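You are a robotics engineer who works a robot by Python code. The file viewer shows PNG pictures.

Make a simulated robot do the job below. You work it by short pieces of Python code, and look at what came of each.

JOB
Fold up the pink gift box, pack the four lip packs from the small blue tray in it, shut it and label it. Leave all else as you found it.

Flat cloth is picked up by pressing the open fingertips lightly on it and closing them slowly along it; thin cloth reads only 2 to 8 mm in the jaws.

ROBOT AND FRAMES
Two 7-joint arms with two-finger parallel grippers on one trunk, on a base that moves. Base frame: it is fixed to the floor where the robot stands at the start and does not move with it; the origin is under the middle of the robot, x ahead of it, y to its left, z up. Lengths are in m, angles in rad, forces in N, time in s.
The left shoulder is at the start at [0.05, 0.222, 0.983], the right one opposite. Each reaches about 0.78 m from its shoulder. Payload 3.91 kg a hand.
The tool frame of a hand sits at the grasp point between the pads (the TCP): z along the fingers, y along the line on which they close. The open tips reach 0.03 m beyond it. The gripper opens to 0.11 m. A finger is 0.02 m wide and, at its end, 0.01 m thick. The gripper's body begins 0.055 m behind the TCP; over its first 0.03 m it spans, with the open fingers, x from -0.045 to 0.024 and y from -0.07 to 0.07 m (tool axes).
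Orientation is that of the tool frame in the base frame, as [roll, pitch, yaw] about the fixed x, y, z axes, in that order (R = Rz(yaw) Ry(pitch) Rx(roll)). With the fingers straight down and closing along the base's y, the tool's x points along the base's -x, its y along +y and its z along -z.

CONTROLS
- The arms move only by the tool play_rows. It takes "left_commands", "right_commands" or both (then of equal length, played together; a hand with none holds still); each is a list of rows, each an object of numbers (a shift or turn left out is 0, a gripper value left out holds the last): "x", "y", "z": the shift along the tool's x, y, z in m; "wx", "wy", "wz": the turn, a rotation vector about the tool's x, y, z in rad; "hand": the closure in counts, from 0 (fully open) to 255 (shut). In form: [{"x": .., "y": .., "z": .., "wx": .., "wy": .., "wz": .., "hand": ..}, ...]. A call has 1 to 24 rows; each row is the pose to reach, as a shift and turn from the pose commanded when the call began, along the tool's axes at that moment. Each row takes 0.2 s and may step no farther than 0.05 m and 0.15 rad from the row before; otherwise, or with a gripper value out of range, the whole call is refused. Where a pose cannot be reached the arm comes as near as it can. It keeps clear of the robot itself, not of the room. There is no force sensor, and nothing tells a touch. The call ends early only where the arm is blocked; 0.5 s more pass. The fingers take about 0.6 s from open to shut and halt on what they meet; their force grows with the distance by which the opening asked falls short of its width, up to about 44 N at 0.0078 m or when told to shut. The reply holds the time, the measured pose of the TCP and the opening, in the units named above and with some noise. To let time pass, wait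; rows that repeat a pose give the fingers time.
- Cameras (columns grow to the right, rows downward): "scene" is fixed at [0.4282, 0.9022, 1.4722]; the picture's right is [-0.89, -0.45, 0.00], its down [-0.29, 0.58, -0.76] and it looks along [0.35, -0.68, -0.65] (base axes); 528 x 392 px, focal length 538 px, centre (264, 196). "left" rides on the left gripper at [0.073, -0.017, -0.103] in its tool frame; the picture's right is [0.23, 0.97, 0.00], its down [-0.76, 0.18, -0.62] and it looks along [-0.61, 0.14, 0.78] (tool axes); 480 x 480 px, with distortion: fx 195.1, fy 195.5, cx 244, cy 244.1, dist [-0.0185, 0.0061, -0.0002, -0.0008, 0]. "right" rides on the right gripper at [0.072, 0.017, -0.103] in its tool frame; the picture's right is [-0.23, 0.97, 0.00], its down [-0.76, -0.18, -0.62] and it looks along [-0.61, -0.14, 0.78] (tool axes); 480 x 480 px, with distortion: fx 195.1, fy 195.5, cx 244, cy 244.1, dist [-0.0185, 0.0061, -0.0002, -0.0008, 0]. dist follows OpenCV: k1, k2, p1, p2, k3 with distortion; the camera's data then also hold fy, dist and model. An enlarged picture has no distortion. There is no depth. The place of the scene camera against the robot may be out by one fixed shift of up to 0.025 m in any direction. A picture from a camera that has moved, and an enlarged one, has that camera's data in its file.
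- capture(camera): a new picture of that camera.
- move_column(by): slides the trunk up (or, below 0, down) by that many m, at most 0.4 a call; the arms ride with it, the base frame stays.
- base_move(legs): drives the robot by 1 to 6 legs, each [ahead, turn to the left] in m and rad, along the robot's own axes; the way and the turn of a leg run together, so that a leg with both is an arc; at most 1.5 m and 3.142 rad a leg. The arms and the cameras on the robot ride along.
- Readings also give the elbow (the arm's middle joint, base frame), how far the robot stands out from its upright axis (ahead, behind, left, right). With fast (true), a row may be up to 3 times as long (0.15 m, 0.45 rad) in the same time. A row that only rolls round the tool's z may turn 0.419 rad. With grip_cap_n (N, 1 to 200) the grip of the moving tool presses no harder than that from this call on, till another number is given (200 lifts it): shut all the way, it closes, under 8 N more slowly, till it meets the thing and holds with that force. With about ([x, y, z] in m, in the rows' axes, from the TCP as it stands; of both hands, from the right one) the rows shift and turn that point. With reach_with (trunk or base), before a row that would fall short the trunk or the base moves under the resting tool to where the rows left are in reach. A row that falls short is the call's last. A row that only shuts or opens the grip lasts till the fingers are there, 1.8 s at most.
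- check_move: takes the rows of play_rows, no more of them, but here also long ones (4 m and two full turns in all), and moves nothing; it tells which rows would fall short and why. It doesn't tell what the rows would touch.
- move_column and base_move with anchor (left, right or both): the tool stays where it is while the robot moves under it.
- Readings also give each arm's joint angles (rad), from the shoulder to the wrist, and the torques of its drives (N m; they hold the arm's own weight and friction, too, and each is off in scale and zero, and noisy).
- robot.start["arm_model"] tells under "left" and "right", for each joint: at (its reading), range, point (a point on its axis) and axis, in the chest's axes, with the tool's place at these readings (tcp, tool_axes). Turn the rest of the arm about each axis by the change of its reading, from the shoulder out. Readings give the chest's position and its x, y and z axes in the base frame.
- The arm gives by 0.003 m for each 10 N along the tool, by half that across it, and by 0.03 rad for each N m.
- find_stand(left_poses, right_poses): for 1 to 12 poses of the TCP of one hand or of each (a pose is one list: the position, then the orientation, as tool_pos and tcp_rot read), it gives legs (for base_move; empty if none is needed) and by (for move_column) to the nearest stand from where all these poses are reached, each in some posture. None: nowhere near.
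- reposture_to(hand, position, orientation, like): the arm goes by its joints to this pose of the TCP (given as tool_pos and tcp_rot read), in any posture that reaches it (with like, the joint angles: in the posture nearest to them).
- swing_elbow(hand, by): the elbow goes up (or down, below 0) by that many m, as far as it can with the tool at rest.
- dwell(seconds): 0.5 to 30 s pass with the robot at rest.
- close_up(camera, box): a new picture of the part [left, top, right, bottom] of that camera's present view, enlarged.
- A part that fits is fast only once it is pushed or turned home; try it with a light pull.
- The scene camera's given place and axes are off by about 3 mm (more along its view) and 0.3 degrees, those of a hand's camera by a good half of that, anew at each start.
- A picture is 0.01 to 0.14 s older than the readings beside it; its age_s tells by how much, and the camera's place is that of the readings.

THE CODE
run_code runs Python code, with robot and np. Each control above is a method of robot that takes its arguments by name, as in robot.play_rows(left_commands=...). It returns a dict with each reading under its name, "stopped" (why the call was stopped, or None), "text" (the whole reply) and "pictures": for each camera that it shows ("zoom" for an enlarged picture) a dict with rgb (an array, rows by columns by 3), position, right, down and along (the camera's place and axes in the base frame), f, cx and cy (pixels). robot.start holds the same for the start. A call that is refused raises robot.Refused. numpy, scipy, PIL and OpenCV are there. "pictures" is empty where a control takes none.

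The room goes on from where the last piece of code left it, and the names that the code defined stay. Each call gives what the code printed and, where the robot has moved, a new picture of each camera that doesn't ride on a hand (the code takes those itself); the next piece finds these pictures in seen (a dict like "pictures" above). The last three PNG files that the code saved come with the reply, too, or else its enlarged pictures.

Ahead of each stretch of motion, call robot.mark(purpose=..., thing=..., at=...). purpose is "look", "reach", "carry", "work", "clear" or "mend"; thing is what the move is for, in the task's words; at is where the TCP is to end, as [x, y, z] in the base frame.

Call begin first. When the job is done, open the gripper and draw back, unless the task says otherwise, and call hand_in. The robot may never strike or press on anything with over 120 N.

Request:
begin()

```text
The code runs in /workdir/runs/start0.
time_s: 0.0
left_tool_pos: [0.4598, 0.1539, 0.9969]
left_tcp_rot: [-3.141, 0.0, -3.141]
left_grip_width: 0.1099
left_joint angles: [1.948, 0.562, -1.443, 1.459, -1.274, 1.923, -2.169]
left_joint torques: [10.12, -1.49, 6.33, -0.33, 0.08, 0.06, 0.05]
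left_elbow: [0.2921, 0.3657, 1.0821]
right_tool_pos: [0.3791, -0.1367, 0.9514]
right_tcp_rot: [-3.142, 0.0, 3.141]
right_grip_width: 0.1098
right_joint angles: [1.66, 0.632, -1.131, 1.89, -1.328, 2.011, -1.812]
right_joint torques: [15.26, -0.14, 4.11, -0.63, 0.02, -0.02, 0.06]
right_elbow: [0.3, -0.3808, 1.0123]
trunk travel left (down, up): [-0.225, 0.257]
robot x, y, heading: [0.0001, -0.004, -0.001]
stands out: [0.508, 0.293, 0.43, 0.451]
chest position: [-0.0006, -0.0013, 0.9835]
chest axes: [[1.0, 0.0, 0.0], [0.0, 1.0, 0.0], [0.0, 0.0, 1.0]]
at 0 s; pictures: scene
```

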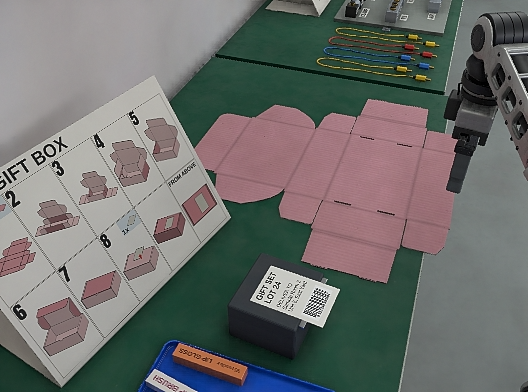

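```python
import numpy as np
from PIL import Image
print(robot.start.keys())
print(robot.start['arm_model'])
def save(r,name,cam=None):
    p=r['pictures']; k=cam or list(p.keys())[0]
    Image.fromarray(p[k]['rgb']).save(name); return p[k]
L=save(robot.capture(camera='left'),'L.png')
R=save(robot.capture(camera='right'),'R.png')
print({k:v for k,v in L.items() if k!='rgb'})
z=save(robot.close_up(camera='scene',box=[0,70,240,390]),'board.png')
print({k:v for k,v in z.items() if k!='rgb'}, z['rgb'].shape)
```

```text
dict_keys(['stopped', 'text', 'time_s', 'left_tool_pos', 'left_tcp_rot', 'left_grip_width', 'left_joint angles', 'left_joint torques', 'left_elbow', 'right_tool_pos', 'right_tcp_rot', 'right_grip_width', 'right_joint angles', 'right_joint torques', 'right_elbow', 'trunk travel left (down, up)', 'robot x, y, heading', 'stands out', 'chest position', 'chest axes', 'pictures', 'arm_model'])
{'left': {'at': [1.94744, 0.56147, -1.44304, 1.45822, -1.27444, 1.9237, -2.16979], 'range': [[-1.15192, 2.96706], [-0.40143, 2.56563], [-2.56563, 2.56563], [0.03491, 2.51327], [-2.86234, 2.86234], [-2.00713, 2.00713], [-3.00197, 3.00197]], 'point': [[0.05, 0.1578, 0.0], [0.05, 0.2222, 0.0], [0.1203, 0.2698, 0.0278], [0.2931, 0.3639, 0.0989], [0.3566, 0.305, 0.1362], [0.4604, 0.1533, 0.2039], [0.4604, 0.1533, 0.1489]], 'axis': [[0.0, -1.0, 0.0], [-0.3678, 0.0, 0.9299], [-0.7872, -0.5324, -0.3113], [0.4278, -0.1078, -0.8974], [-0.5298, 0.7745, -0.3457], [0.8253, 0.5647, 0.0002], [-0.0002, 0.0, 1.0]], 'slides': [False, False, False, False, False, False, False], 'tcp': [0.4604, 0.1533, 0.0139], 'tool_axes': [[-1.0, -0.001, -0.0002], [-0.001, 1.0, 0.0], [0.0002, 0.0, -1.0]]}, 'right': {'at': [1.66016, 0.63111, -1.1308, 1.89072, -1.32889, 2.00992, -1.8113], 'range': [[-1.15192, 2.96706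], [-0.40143, 2.56563], [-2.56563, 2.56563], [0.03491, 2.51327], [-2.86234, 2.86234], [-2.00713, 2.00713], [-3.00197, 3.00197]], 'point': [[0.05, -0.1578, 0.0], [0.05, -0.2222, 0.0], [0.1218, -0.2749, 0.0064], [0.2992, -0.3832, 0.0309], [0.3375, -0.3088, 0.0744], [0.3797, -0.1367, 0.1577], [0.3797, -0.1367, 0.1027]], 'axis': [[0.0, -1.0, 0.0], [0.0892, 0.0, -0.996], [0.8042, -0.59, 0.072], [-0.331, -0.3439, 0.8787], [0.2158, 0.879, 0.4252], [-0.9712, 0.2384, 0.0001], [-0.0001, 0.0001, -1.0]], 'slides': [False, False, False, False, False, False, False], 'tcp': [0.3797, -0.1367, -0.0323], 'tool_axes': [[-1.0, 0.0001, 0.0001], [0.0001, 1.0, 0.0001], [-0.0001, 0.0001, -1.0]]}}
{'position': array([0.388 , 0.1357, 1.0988]), 'right': array([-0.2269,  0.9739, -0.0012]), 'down': array([0.7613, 0.1782, 0.6235]), 'along': array([ 0.6073,  0.1405, -0.7819]), 'f': 195.1, 'cx': 244.0, 'cy': 244.1, 'fy': 195.5, 'dist': array([-0.0185,  0.0061, -0.0002, -0.0008,  0.    ]), 'model': 'radial', 'age_s': 0.097}
{'position': array([0.4282, 0.9022, 1.4722]), 'right': array([-0.8917, -0.4526,  0.    ]), 'down': array([-0.2925,  0.5764, -0.763 ]), 'along': array([ 0.3453, -0.6804, -0.6464]), 'f': 659.7, 'cx': 323.4, 'cy': 154.3, 'age_s': 0.079} (392, 528, 3)
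at 0 s; pictures: L.png, R.png, board.png
```

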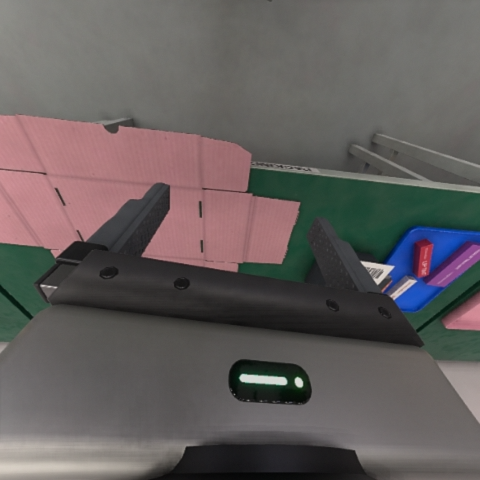

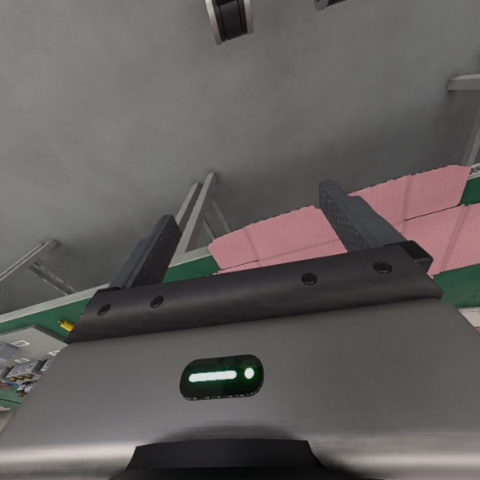

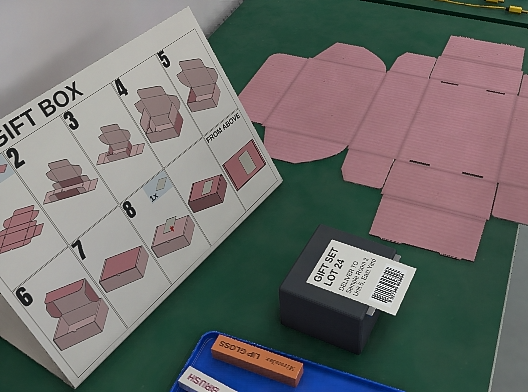

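```python
def zoom(cam,box,name,scale=2):
    r=robot.close_up(camera=cam,box=box); p=r['pictures']['zoom']
    im=Image.fromarray(p['rgb']); 
    if scale!=1: im=im.resize((int(im.width*scale),int(im.height*scale)),Image.LANCZOS)
    im.save(name); return p
a=zoom('scene',[0,170,120,290],'a.png')
b=zoom('scene',[70,100,200,220],'b.png')
c=zoom('scene',[20,260,140,370],'c.png')
```

```text
at 0 s; pictures: a.png, b.png, c.png
```

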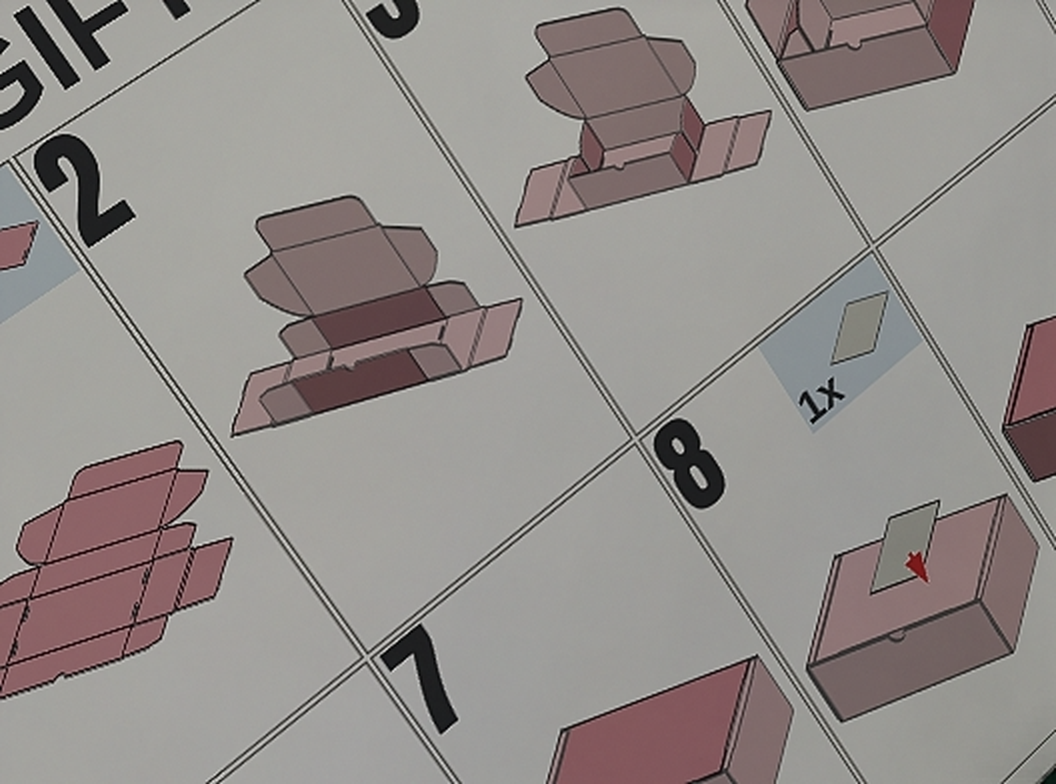

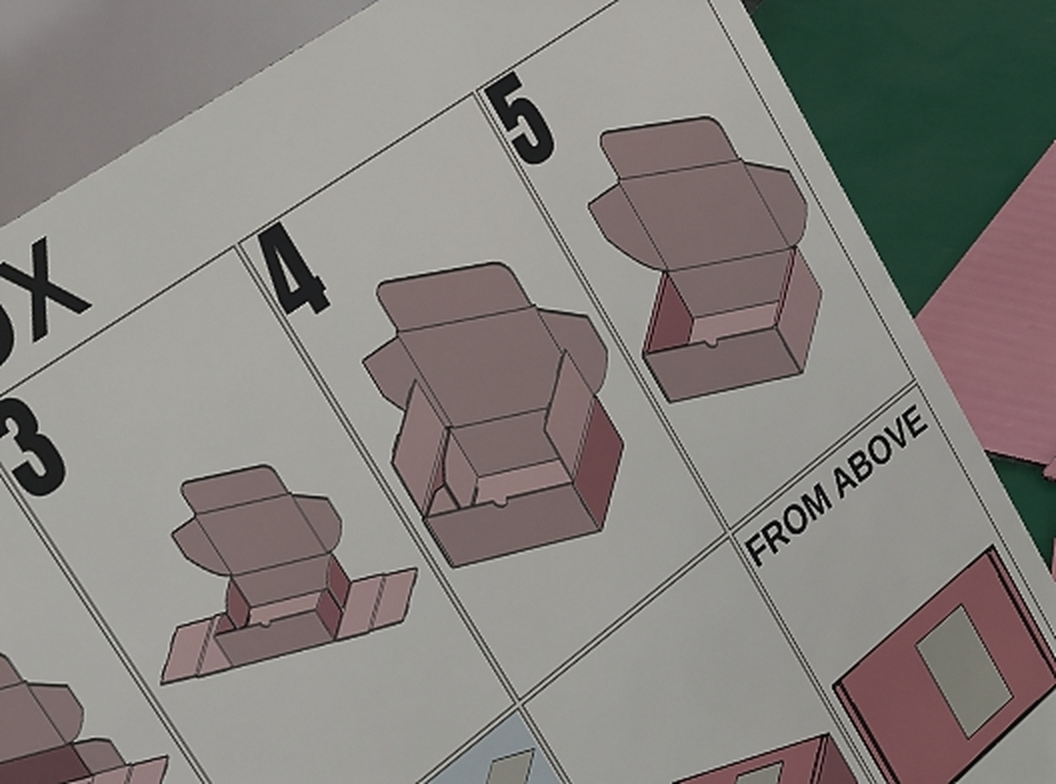

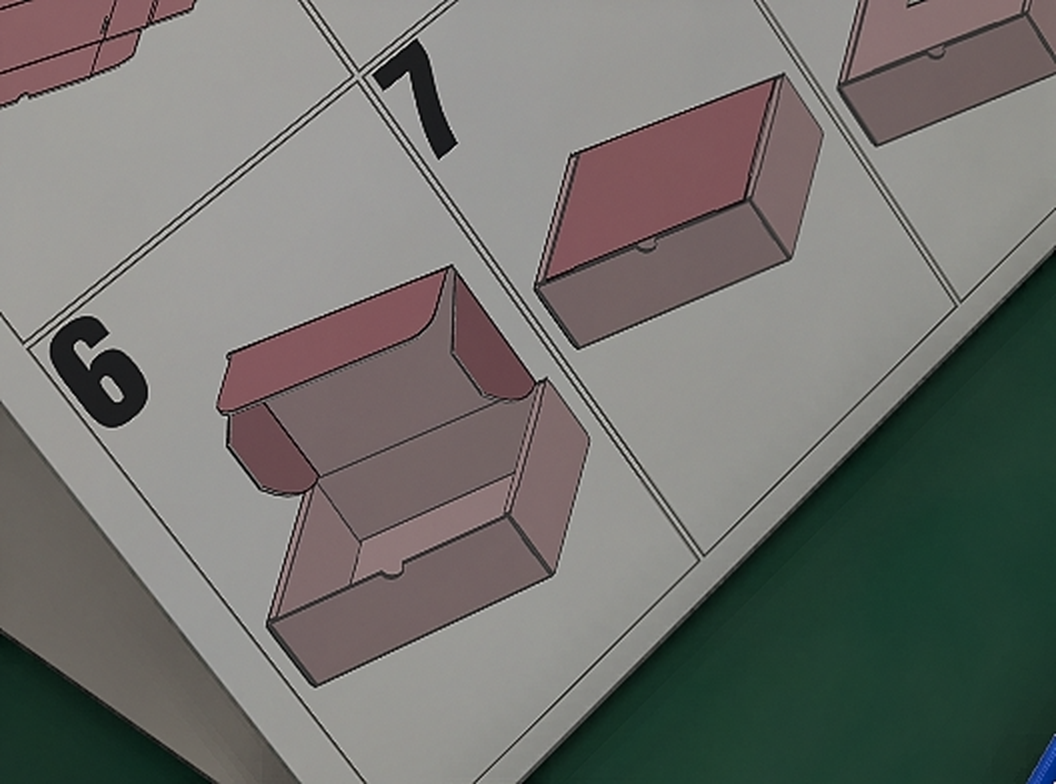

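```python
a=zoom('scene',[110,170,230,290],'a.png')
b=zoom('scene',[290,85,470,290],'b.png')
c=zoom('scene',[185,85,345,235],'c.png')
```

```text
at 0 s; pictures: a.png, b.png, c.png
```

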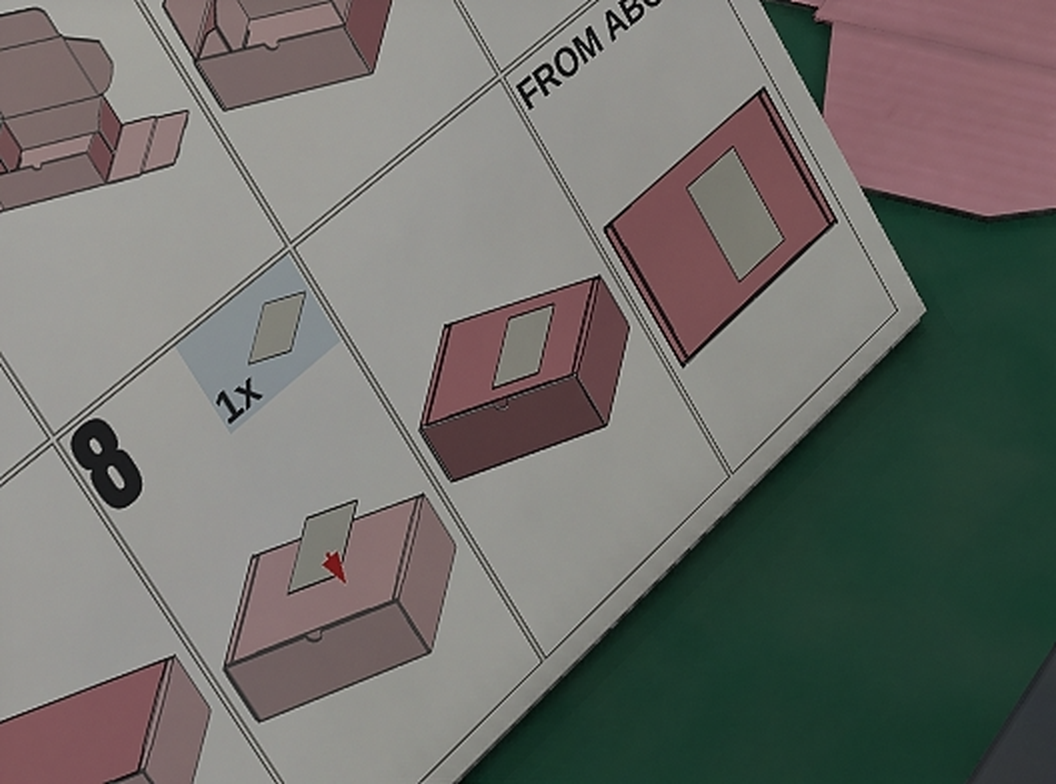

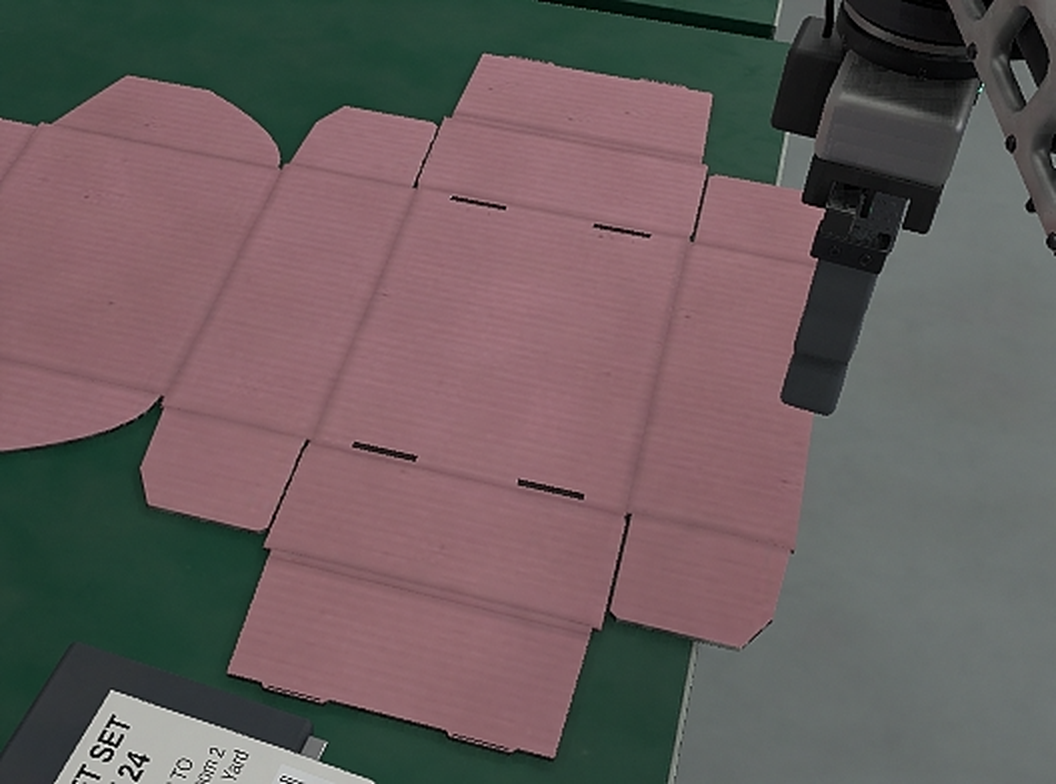

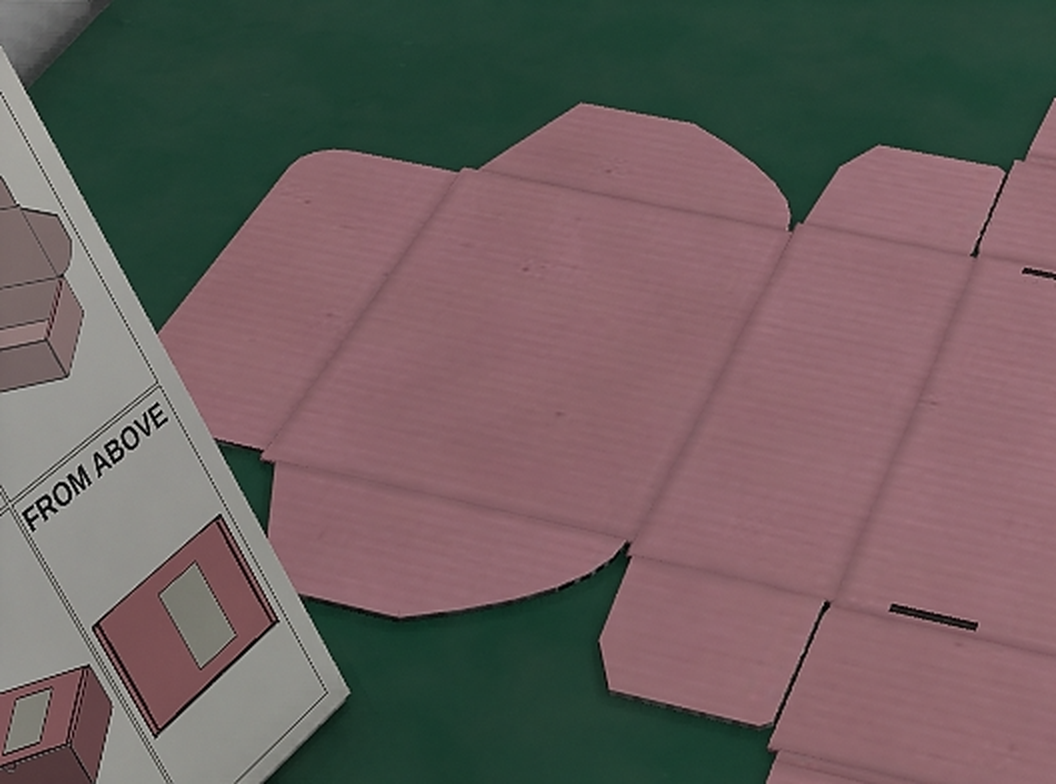

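```python
La=zoom('left',[0,100,170,270],'a.png')
Lb=zoom('left',[160,120,320,280],'b.png')
Lc=zoom('left',[340,200,480,340],'c.png')
for p in (La,Lb,Lc): print({k:v for k,v in p.items() if k!='rgb'},p['rgb'].shape)
```

```text
{'position': array([0.388 , 0.1357, 1.0988]), 'right': array([-0.2269,  0.9739, -0.0012]), 'down': array([0.7613, 0.1782, 0.6235]), 'along': array([ 0.6073,  0.1405, -0.7819]), 'f': 542.7, 'cx': 686.1, 'cy': 405.7, 'age_s': 0.097} (480, 480, 3)
{'position': array([0.388 , 0.1357, 1.0988]), 'right': array([-0.2269,  0.9739, -0.0012]), 'down': array([0.7613, 0.1782, 0.6235]), 'along': array([ 0.6073,  0.1405, -0.7819]), 'f': 580.5, 'cx': 251.4, 'cy': 372.2, 'age_s': 0.097} (480, 480, 3)
{'position': array([0.388 , 0.1357, 1.0988]), 'right': array([-0.2269,  0.9739, -0.0012]), 'down': array([0.7613, 0.1782, 0.6235]), 'along': array([ 0.6073,  0.1405, -0.7819]), 'f': 652.3, 'cx': -322.7, 'cy': 151.8, 'age_s': 0.097} (480, 480, 3)
at 0 s; pictures: a.png, b.png, c.png
```

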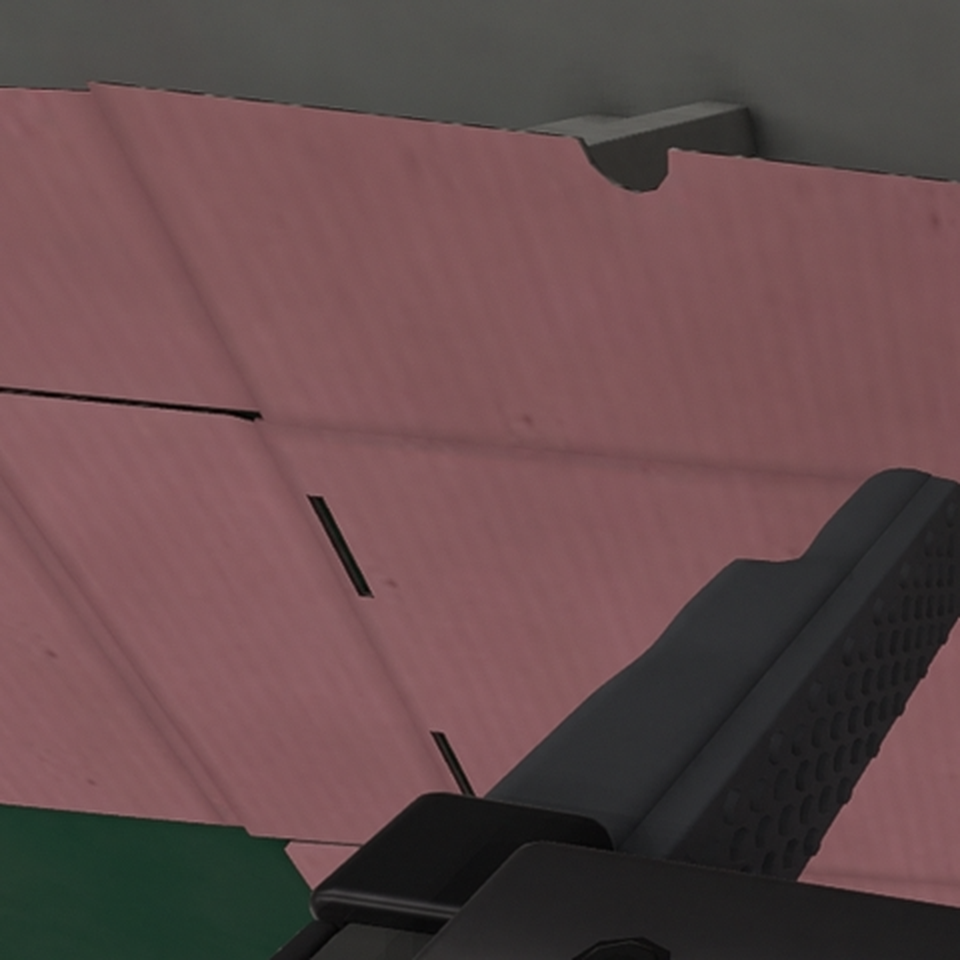

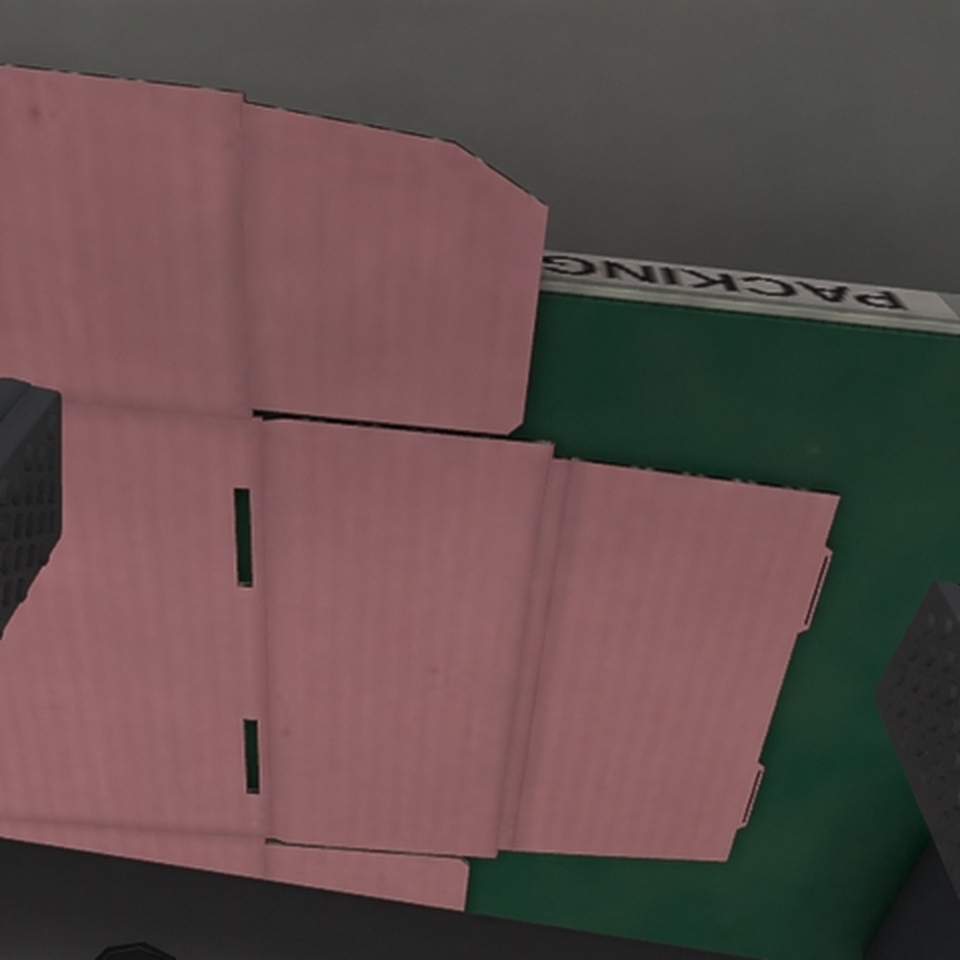

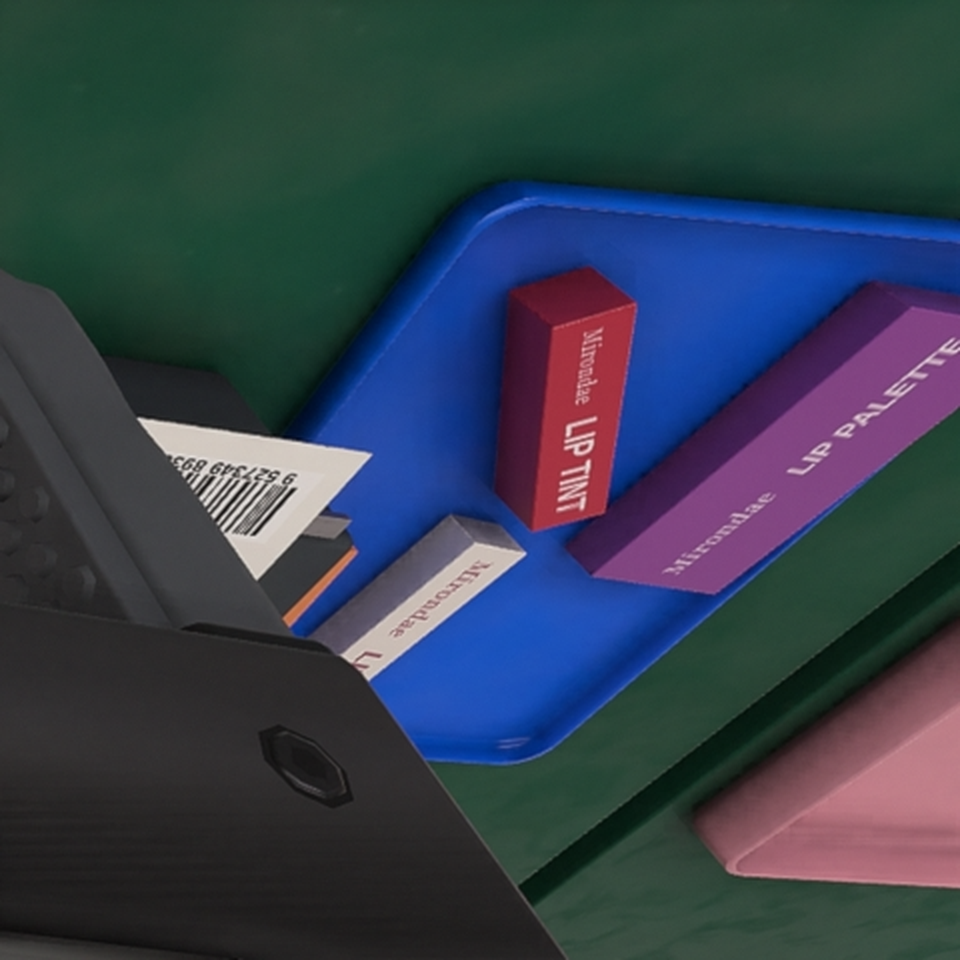

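```python
import cv2
from scipy.spatial.transform import Rotation as Rot
np.set_printoptions(precision=4,suppress=True,linewidth=150)
def ray(p,u,v,s=1):
    u=(u+0.5)/s-0.5 if s!=1 else u; v=(v+0.5)/s-0.5 if s!=1 else v
    if 'dist' in p:
        K=np.array([[p['f'],0,p['cx']],[0,p['fy'],p['cy']],[0,0,1]])
        x,y=cv2.undistortPoints(np.array([[[u,v]]],float),K,p['dist']).ravel()
    else: x=(u-p['cx'])/p['f']; y=(v-p['cy'])/p['f']
    d=p['along']+x*p['right']+y*p['down']
    return np.array(p['position']),d/np.linalg.norm(d)
def tri(*rs):
    A=np.zeros((3,3));b=np.zeros(3)
    for o,d in rs:
        M=np.eye(3)-np.outer(d,d);A+=M;b+=M@o
    X=np.linalg.solve(A,b)
    return X,[np.linalg.norm(np.cross(X-o,d)) for o,d in rs]
def onz(p,u,v,z,s=1):
    o,d=ray(p,u,v,s); return o+d*(z-o[2])/d[2]
def proj(p,X):
    X=np.atleast_2d(X)-p['position']
    c=np.stack([X@p['right'],X@p['down'],X@p['along']],-1)
    x=c[...,0]/c[...,2];y=c[...,1]/c[...,2]
    if 'dist' in p:
        k1,k2,p1,p2,k3=p['dist'];r2=x*x+y*y;k=1+k1*r2+k2*r2**2
        x,y=x*k+2*p1*x*y+p2*(r2+2*x*x),y*k+p1*(r2+2*y*y)+2*p2*x*y
    return np.stack([p['f']*x+p['cx'],p.get('fy',p['f'])*y+p['cy']],-1)
Sb=b; Sc=c
pairs=[((Sb,583,497),(Lb,242,489)),((Sb,518,483),(Lb,245,586)),((Sb,417,458),(Lb,251,720)),((Sb,353,445),(Lb,253,793)),
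((Sb,650,236),(La,315,496)),((Sb,594,226),(La,366,597)),((Sb,506,208),(La,438,733)),
((Sb,556,757),(Lb,839,495)),((Sb,228,673),(Lb,727,860)),((Sb,794,551),(Lb,243,94)),((Sb,601,629),(Lb,553,444))]
for s_,l_ in pairs:
    print(*tri(ray(*s_,2),ray(*l_,2)))
```

```text
[0.5575 0.0954 0.7706] [np.float64(0.0052512789320507585), np.float64(0.005251278932050428)]
[0.5904 0.1    0.7714] [np.float64(0.005876770318178281), np.float64(0.005876770318178079)]
[0.6421 0.1075 0.7744] [np.float64(0.0059652526738820065), np.float64(0.005965252673882054)]
[0.6757 0.1117 0.7739] [np.float64(0.006319165203992682), np.float64(0.0063191652039925215)]
[ 0.5881 -0.1507  0.7709] [np.float64(0.006519735867891058), np.float64(0.006519735867890836)]
[ 0.6204 -0.1439  0.7733] [np.float64(0.007248821146310657), np.float64(0.007248821146310968)]
[ 0.6717 -0.1344  0.7761] [np.float64(0.007057812118929398), np.float64(0.007057812118929501)]
[0.5178 0.2724 0.7732] [np.float64(0.00418657603572354), np.float64(0.004186576035723697)]
[0.6678 0.2913 0.7754] [np.float64(0.005650931441224169), np.float64(0.005650931441224239)]
[0.4525 0.0841 0.7657] [np.float64(0.0036242702444383374), np.float64(0.003624270244438236)]
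[0.5226 0.1838 0.7707] [np.float64(0.004349253555285436), np.float64(0.0043492535552855024)]
at 0 s; pictures: none, as the robot has not moved
```

```python
Ra=zoom('right',[195,180,335,300],'a.png')
Rb=zoom('right',[350,150,480,280],'b.png')
Sf=zoom('scene',[420,110,510,205],'c.png')
for p in (Ra,Rb,Sf): print({k:v for k,v in p.items() if k!='rgb'},p['rgb'].shape)
```

```text
{'position': array([ 0.3071, -0.1205,  1.0531]), 'right': array([0.2269, 0.9739, 0.0022]), 'down': array([ 0.7616, -0.1788,  0.6228]), 'along': array([ 0.6069, -0.1397, -0.7824]), 'f': 665.3, 'cx': 167.4, 'cy': 253.8, 'age_s': 0.09} (480, 480, 3)
{'position': array([ 0.3071, -0.1205,  1.0531]), 'right': array([0.2269, 0.9739, 0.0022]), 'down': array([ 0.7616, -0.1788,  0.6228]), 'along': array([ 0.6069, -0.1397, -0.7824]), 'f': 701.9, 'cx': -383.9, 'cy': 345.7, 'age_s': 0.09} (480, 480, 3)
{'position': array([0.4282, 0.9022, 1.4722]), 'right': array([-0.8917, -0.4526,  0.    ]), 'down': array([-0.2925,  0.5764, -0.763 ]), 'along': array([ 0.3453, -0.6804, -0.6464]), 'f': 2222.0, 'cx': -561.3, 'cy': 354.9, 'age_s': 0.079} (392, 528, 3)
at 0 s; pictures: a.png, b.png, c.png
```

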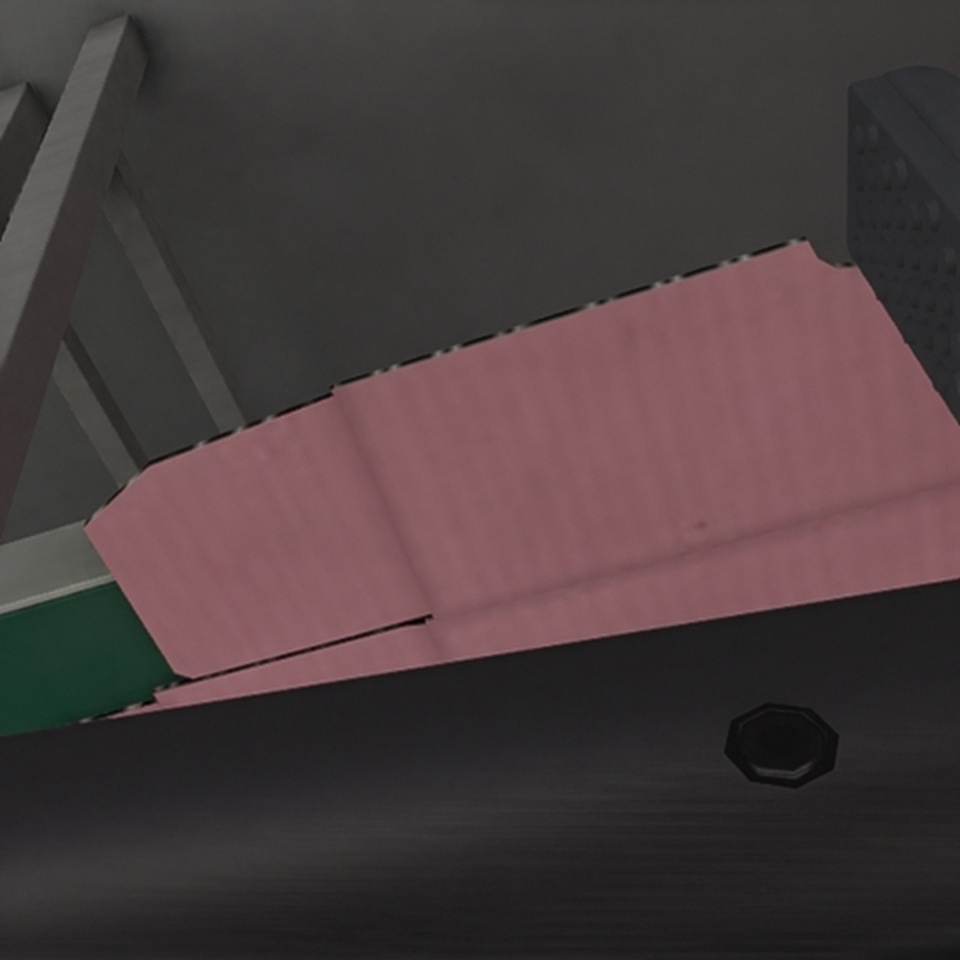

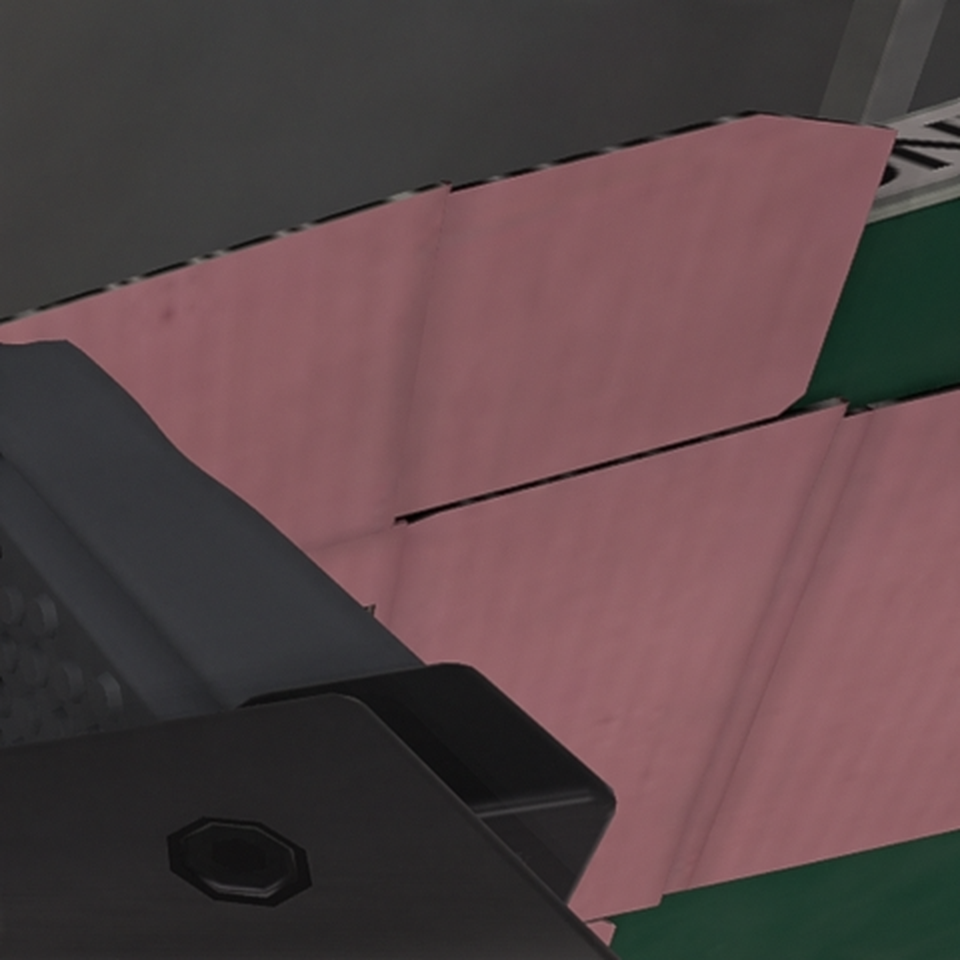

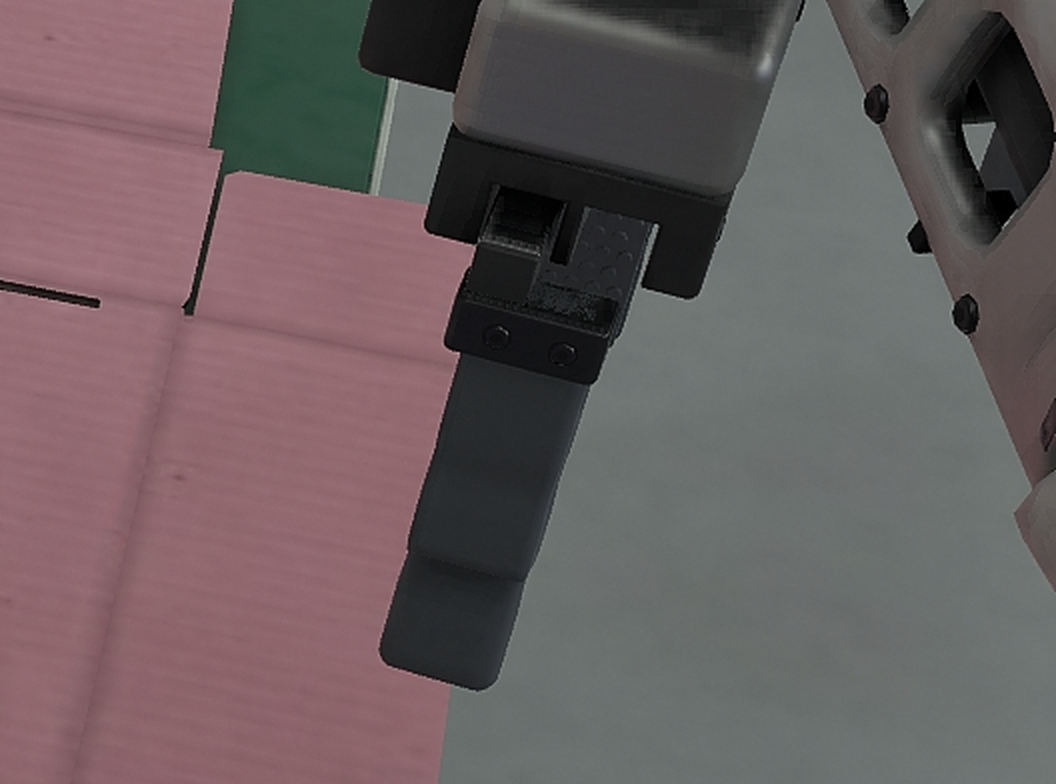

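```python
LR=[((La,90,83),(Ra,332,387)),((La,261,416),(Ra,431,619)),((La,527,420),(Ra,700,525)),((La,583,139),(Ra,808,241)),
((Lb,243,94),(Rb,450,184)),((Lb,454,142),(Rb,755,113)),((Lb,548,207),(Rb,895,130)),((Lb,253,412),(Rb,396,521)),((Lb,553,444),(Rb,847,403)),((Lb,35,111),(Rb,167,314)),((Lb,496,856),(Rb,660,905))]
for l_,r_ in LR: print(*tri(ray(*l_,2),ray(*r_,2)))
```

```text
[ 0.4828 -0.1619  0.7815] [np.float64(0.0016698956447003793), np.float64(0.0016698956447003957)]
[ 0.563  -0.1523  0.7827] [np.float64(0.0012240143184428138), np.float64(0.0012240143184427024)]
[ 0.546  -0.0773  0.7831] [np.float64(0.001687831240959155), np.float64(0.0016878312409590607)]
[ 0.4686 -0.0482  0.7813] [np.float64(0.0011361194715600474), np.float64(0.0011361194715601148)]
[0.4511 0.0865 0.7822] [np.float64(0.0016958564816117708), np.float64(0.0016958564816119206)]
[0.4498 0.1381 0.782 ] [np.float64(0.0017524309323238515), np.float64(0.0017524309323237934)]
[0.4589 0.1644 0.7827] [np.float64(0.0017504602446955725), np.float64(0.0017504602446955168)]
[0.5303 0.0967 0.7832] [np.float64(0.001572477277882226), np.float64(0.0015724772778821308)]
[0.5201 0.1816 0.7834] [np.float64(0.00161738201000906), np.float64(0.001617382010009125)]
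[0.4663 0.0379 0.7828] [np.float64(0.0015263661627565915), np.float64(0.0015263661627565326)]
[0.6818 0.2017 0.7853] [np.float64(0.0015451460360492372), np.float64(0.001545146036049378)]
at 0 s; pictures: none, as the robot has not moved
```

```python
from scipy.optimize import least_squares
ZB=0.783
pts=[onz(l_[0],l_[1],l_[2],ZB,2) for s_,l_ in pairs]
def res(d):
    out=[]
    for (s_,l_),X in zip(pairs,pts):
        o,dd=ray(*s_,2); v=X-(o+d); out+=list(v-dd*(v@dd))
    # fingertip outer-bottom edge of left hand
    o,dd=ray(Sf,437,677,2); v=np.array([0.4598,0.1539+0.055+0.008,0.9969-0.029])-(o+d); out+=list(2*(v-dd*(v@dd)))
    return out
s=least_squares(res,np.zeros(3)); print(s.x, np.abs(s.fun).max()); print(s.fun.reshape(-1,3))
SH=s.x
def fixs(p):
    q=dict(p); q['position']=np.array(p['position'])+SH; return q
def topview(p,z,x0,x1,y0,y1,res=0.001):
    xs=np.arange(x1,x0,-res); ys=np.arange(y1,y0,-res)
    X,Y=np.meshgrid(xs,ys,indexing='ij')
    uv=proj(p,np.stack([X,Y,np.full_like(X,z)],-1).reshape(-1,3)).reshape(*X.shape,2).astype(np.float32)
    return cv2.remap(p['rgb'],uv[...,0],uv[...,1],cv2.INTER_CUBIC)
def grid(im,x0,x1,y0,y1,res,step=0.05):
    im=im.copy()
    for x in np.arange(np.ceil(x0/step)*step,x1,step):
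        r=int(round((x1-x)/res)); cv2.line(im,(0,r),(12,r),(255,255,0),1); cv2.putText(im,'%.2f'%x,(14,r+4),0,0.4,(255,255,0),1)
        for y in np.arange(np.ceil(y0/step)*step,y1,step):
            cv2.drawMarker(im,(int(round((y1-y)/res)),r),(255,255,0),cv2.MARKER_CROSS,5,1)
    for y in np.arange(np.ceil(y0/step)*step,y1,step):
        c=int(round((y1-y)/res)); cv2.putText(im,'%.2f'%y,(c-16,12),0,0.4,(255,255,0),1)
    return im
Sall=fixs(robot.close_up(camera='scene',box=[180,80,470,295])['pictures']['zoom'])
ext=(0.40,1.10,-0.40,0.45)
Image.fromarray(grid(topview(Sall,ZB,*ext,0.0007),*ext,0.0007)).save('top.png')
```

```text
[ 0.0037 -0.0021  0.0147] 0.0008403950762879697
[[-0.0002  0.     -0.0001]
 [ 0.0001 -0.0003  0.0003]
 [ 0.0003  0.0006 -0.0006]
 [-0.0003 -0.0002  0.0001]
 [-0.0003  0.0001 -0.0003]
 [ 0.0007 -0.0001  0.0004]
 [ 0.0008  0.0003 -0.0002]
 [ 0.0002  0.     -0.    ]
 [-0.0003 -0.0002  0.    ]
 [ 0.     -0.0002  0.0002]
 [-0.0005 -0.0003  0.0002]
 [-0.0003  0.0001 -0.0001]]
at 0 s; pictures: top.png
```

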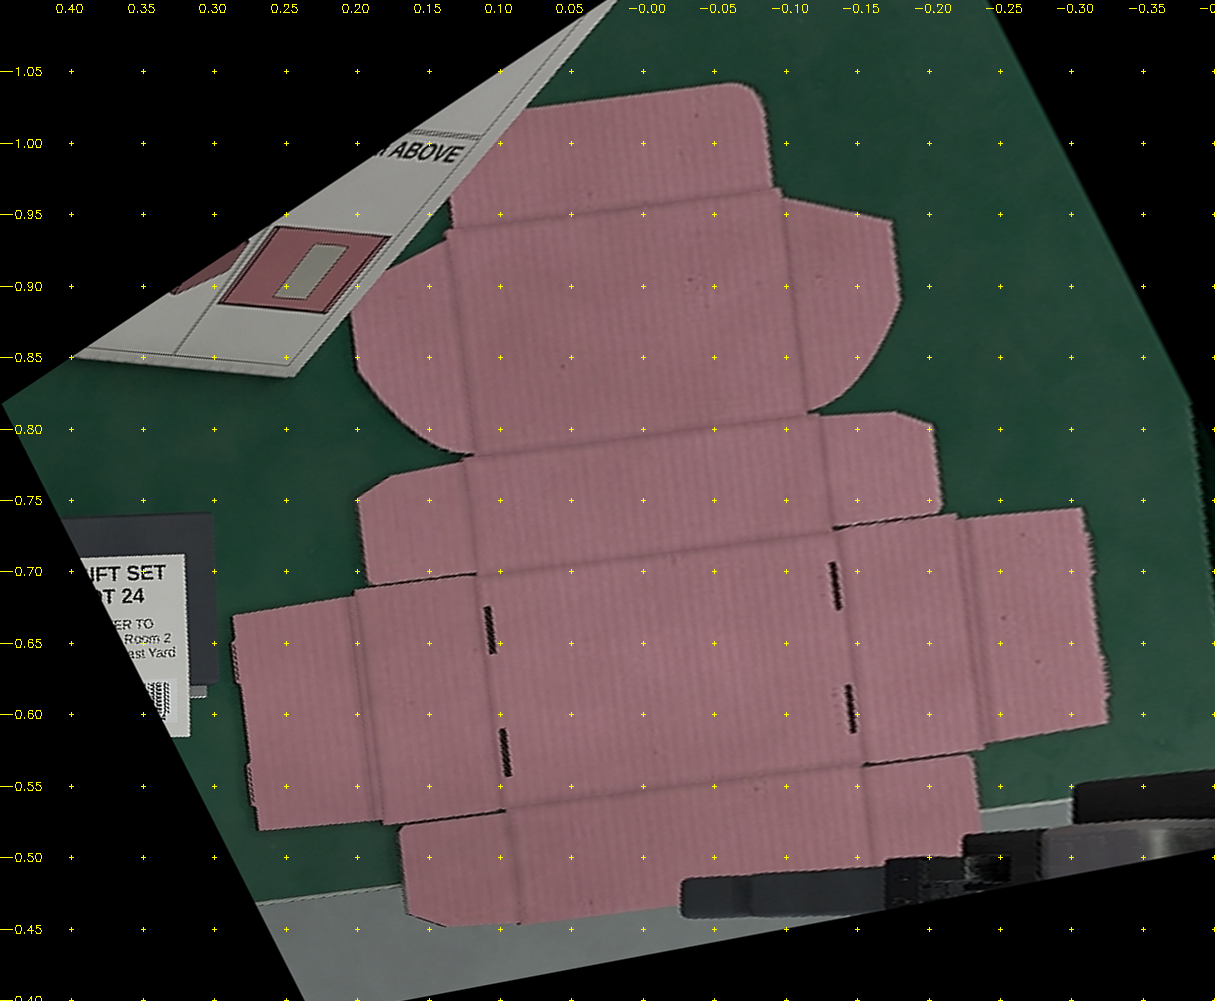

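```python
Sb_=fixs(Sb);Sc_=fixs(Sc)
sl=np.array([onz(Sb_,u,v,ZB,2) for u,v in [(583,497),(518,483),(417,458),(353,445),(650,236),(594,226),(506,208),(451,198)]])
print(sl)
C0=sl.mean(0); dv=sl[:4].mean(0)-sl[4:].mean(0); TH=np.arctan2(-dv[0],dv[1]); print(C0,np.degrees(TH),np.linalg.norm(dv))
def frame(C,th):
    T=np.eye(4);T[:3,:3]=Rot.from_euler('z',th).as_matrix();T[:3,3]=C;return T
TB=frame(C0,TH)
def tobox(X,T=None):
    T=TB if T is None else T
    return (np.asarray(X)-T[:3,3])@T[:3,:3]
def frombox(x,T=None):
    T=TB if T is None else T
    return np.asarray(x)@T[:3,:3].T+T[:3,3]
def boxview(p,z,u0,u1,v0,v1,res,T=None,step=0.02):
    us=np.arange(u1,u0,-res); vs=np.arange(v1,v0,-res)
    U,V=np.meshgrid(us,vs,indexing='ij')
    uv=proj(p,frombox(np.stack([U,V,np.full_like(U,z)],-1).reshape(-1,3),T)).reshape(*U.shape,2).astype(np.float32)
    im=cv2.remap(p['rgb'],uv[...,0],uv[...,1],cv2.INTER_CUBIC)
    return grid(im,u0,u1,v0,v1,res,step)
names={'FL corner':(Sb_,628,515),'BL corner':(Sb_,308,441),'FR':(Sb_,692,240),'BR':(Sb_,416,186),'frontwall top L':(Sb_,794,551),'outer L front':(Sb_,601,629),'outer L back':(Sb_,264,547),'inner L front tip':(Sb_,556,757),'inner L back tip':(Sb_,228,673),
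'earFL a':(Sb_,742,648),'earFL b':(Sb_,772,621),'earFL c':(Sb_,617,618),'earBL a':(Sb_,146,505),'earBL b':(Sb_,140,469),'earBL c':(Sb_,262,531),
'back top L':(Sc_,630,554),'lid hinge L':(Sc_,626,541),'lid front L':(Sc_,261,459),'dustL1':(Sc_,275,463),'dustL2':(Sc_,399,617),'lid front R':(Sc_,463,168),'dustR0':(Sc_,478,169),'dustR1':(Sc_,582,103),'dustR2':(Sc_,695,124),'dustR3':(Sc_,760,168),'dustR4':(Sc_,788,205),'lid hinge R':(Sc_,790,232),'back top R':(Sc_,798,222),'tuckR':(Sc_,335,150),'tuckR2':(Sc_,295,162),'tuck edge':(Sc_,160,332),'tuckR0':(Sc_,457,172)}
for k,(p,u,v) in names.items(): print(k,tobox(onz(p,u,v,ZB,2)))
for k,(p,u,v) in {'tab':(Lb,832,553),'tab2':(Lb,808,628),'tabbase':(Lb,826,547),'strip':(Lb,570,460),'strip0':(Lb,553,458),'outer':(Lb,553,444),'slot a':(Lb,234,489),'slot b':(Lb,249,489),'slot c':(Lb,252,586),'side crease':(Lb,263,419),'ear crease':(Lb,253,412),'tableedge':(Lb,545,292),'tableedge2':(Lb,950,333),'notch':(La,583,139),'notch2':(La,669,150),'notch3':(La,645,191)}.items(): print(k,tobox(onz(p,u,v,ZB-(0.003 if 'table' in k else 0),2)))
Image.fromarray(boxview(Sall,0,-0.2,0.44,-0.33,0.33,0.0006,step=0.05)).save('top.png')
d=zoom('scene',[290,245,370,290],'a.png')
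```

```text
[[ 0.5568  0.0951  0.783 ]
 [ 0.5895  0.0997  0.783 ]
 [ 0.6422  0.1047  0.783 ]
 [ 0.6756  0.1101  0.783 ]
 [ 0.5876 -0.1472  0.783 ]
 [ 0.6201 -0.1423  0.783 ]
 [ 0.6729 -0.1368  0.783 ]
 [ 0.7061 -0.132   0.783 ]]
[ 0.6313 -0.0186  0.783 ] 7.21636135447301 0.2439184395088627
FL corner [-0.0832  0.128  -0.    ]
BL corner [ 0.0831  0.1269 -0.    ]
FR [-0.0836 -0.1263 -0.    ]
BR [ 0.0828 -0.1276 -0.    ]
frontwall top L [-0.1642  0.1268 -0.    ]
outer L front [-0.0829  0.2124 -0.    ]
outer L back [ 0.0827  0.2121 -0.    ]
inner L front tip [-0.0764  0.2984  0.    ]
inner L back tip [ 0.0753  0.299  -0.    ]
earFL a [-0.1471  0.2026 -0.    ]
earFL b [-0.1586  0.1798 -0.    ]
earFL c [-0.0889  0.2026 -0.    ]
earBL a [ 0.1473  0.2026 -0.    ]
earBL b [ 0.1589  0.1776 -0.    ]
earBL c [ 0.0868  0.2013 -0.    ]
back top L [ 0.1636  0.1249 -0.    ]
lid hinge L [ 0.1676  0.1178 -0.    ]
lid front L [ 0.324  0.118 -0.   ]
dustL1 [ 0.3176  0.1185 -0.    ]
dustL2 [ 0.2349  0.1903 -0.    ]
lid front R [ 0.3247 -0.1176 -0.    ]
dustR0 [ 0.3178 -0.1191 -0.    ]
dustR1 [ 0.2912 -0.192  -0.    ]
dustR2 [ 0.234  -0.1919 -0.    ]
dustR3 [ 0.1939 -0.1644 -0.    ]
dustR4 [ 0.173  -0.1381 -0.    ]
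lid hinge R [ 0.1661 -0.1167 -0.    ]
back top R [ 0.1648 -0.1259 -0.    ]
tuckR [ 0.3872 -0.1121 -0.    ]
tuckR2 [ 0.4008 -0.0959 -0.    ]
tuck edge [ 0.4012  0.0506 -0.    ]
tuckR0 [ 0.3261 -0.1133 -0.    ]
tab [-0.0571  0.3018 -0.    ]
tab2 [-0.0296  0.3017  0.    ]
tabbase [-0.0589  0.2994 -0.    ]
strip [-0.079   0.2175 -0.    ]
strip0 [-0.0791  0.2125 -0.    ]
outer [-0.0834  0.212  -0.    ]
slot a [-0.0597  0.1199 -0.    ]
slot b [-0.0601  0.1243 -0.    ]
slot c [-0.0268  0.1242 -0.    ]
side crease [-0.0824  0.129  -0.    ]
ear crease [-0.0842  0.1262 -0.    ]
tableedge [-0.1247  0.2045 -0.003 ]
tableedge2 [-0.1252  0.3161 -0.003 ]
notch [-0.1645 -0.0086 -0.    ]
notch2 [-0.1642  0.012  -0.    ]
notch3 [-0.1543  0.0032 -0.    ]
at 0 s; pictures: top.png, a.png
```

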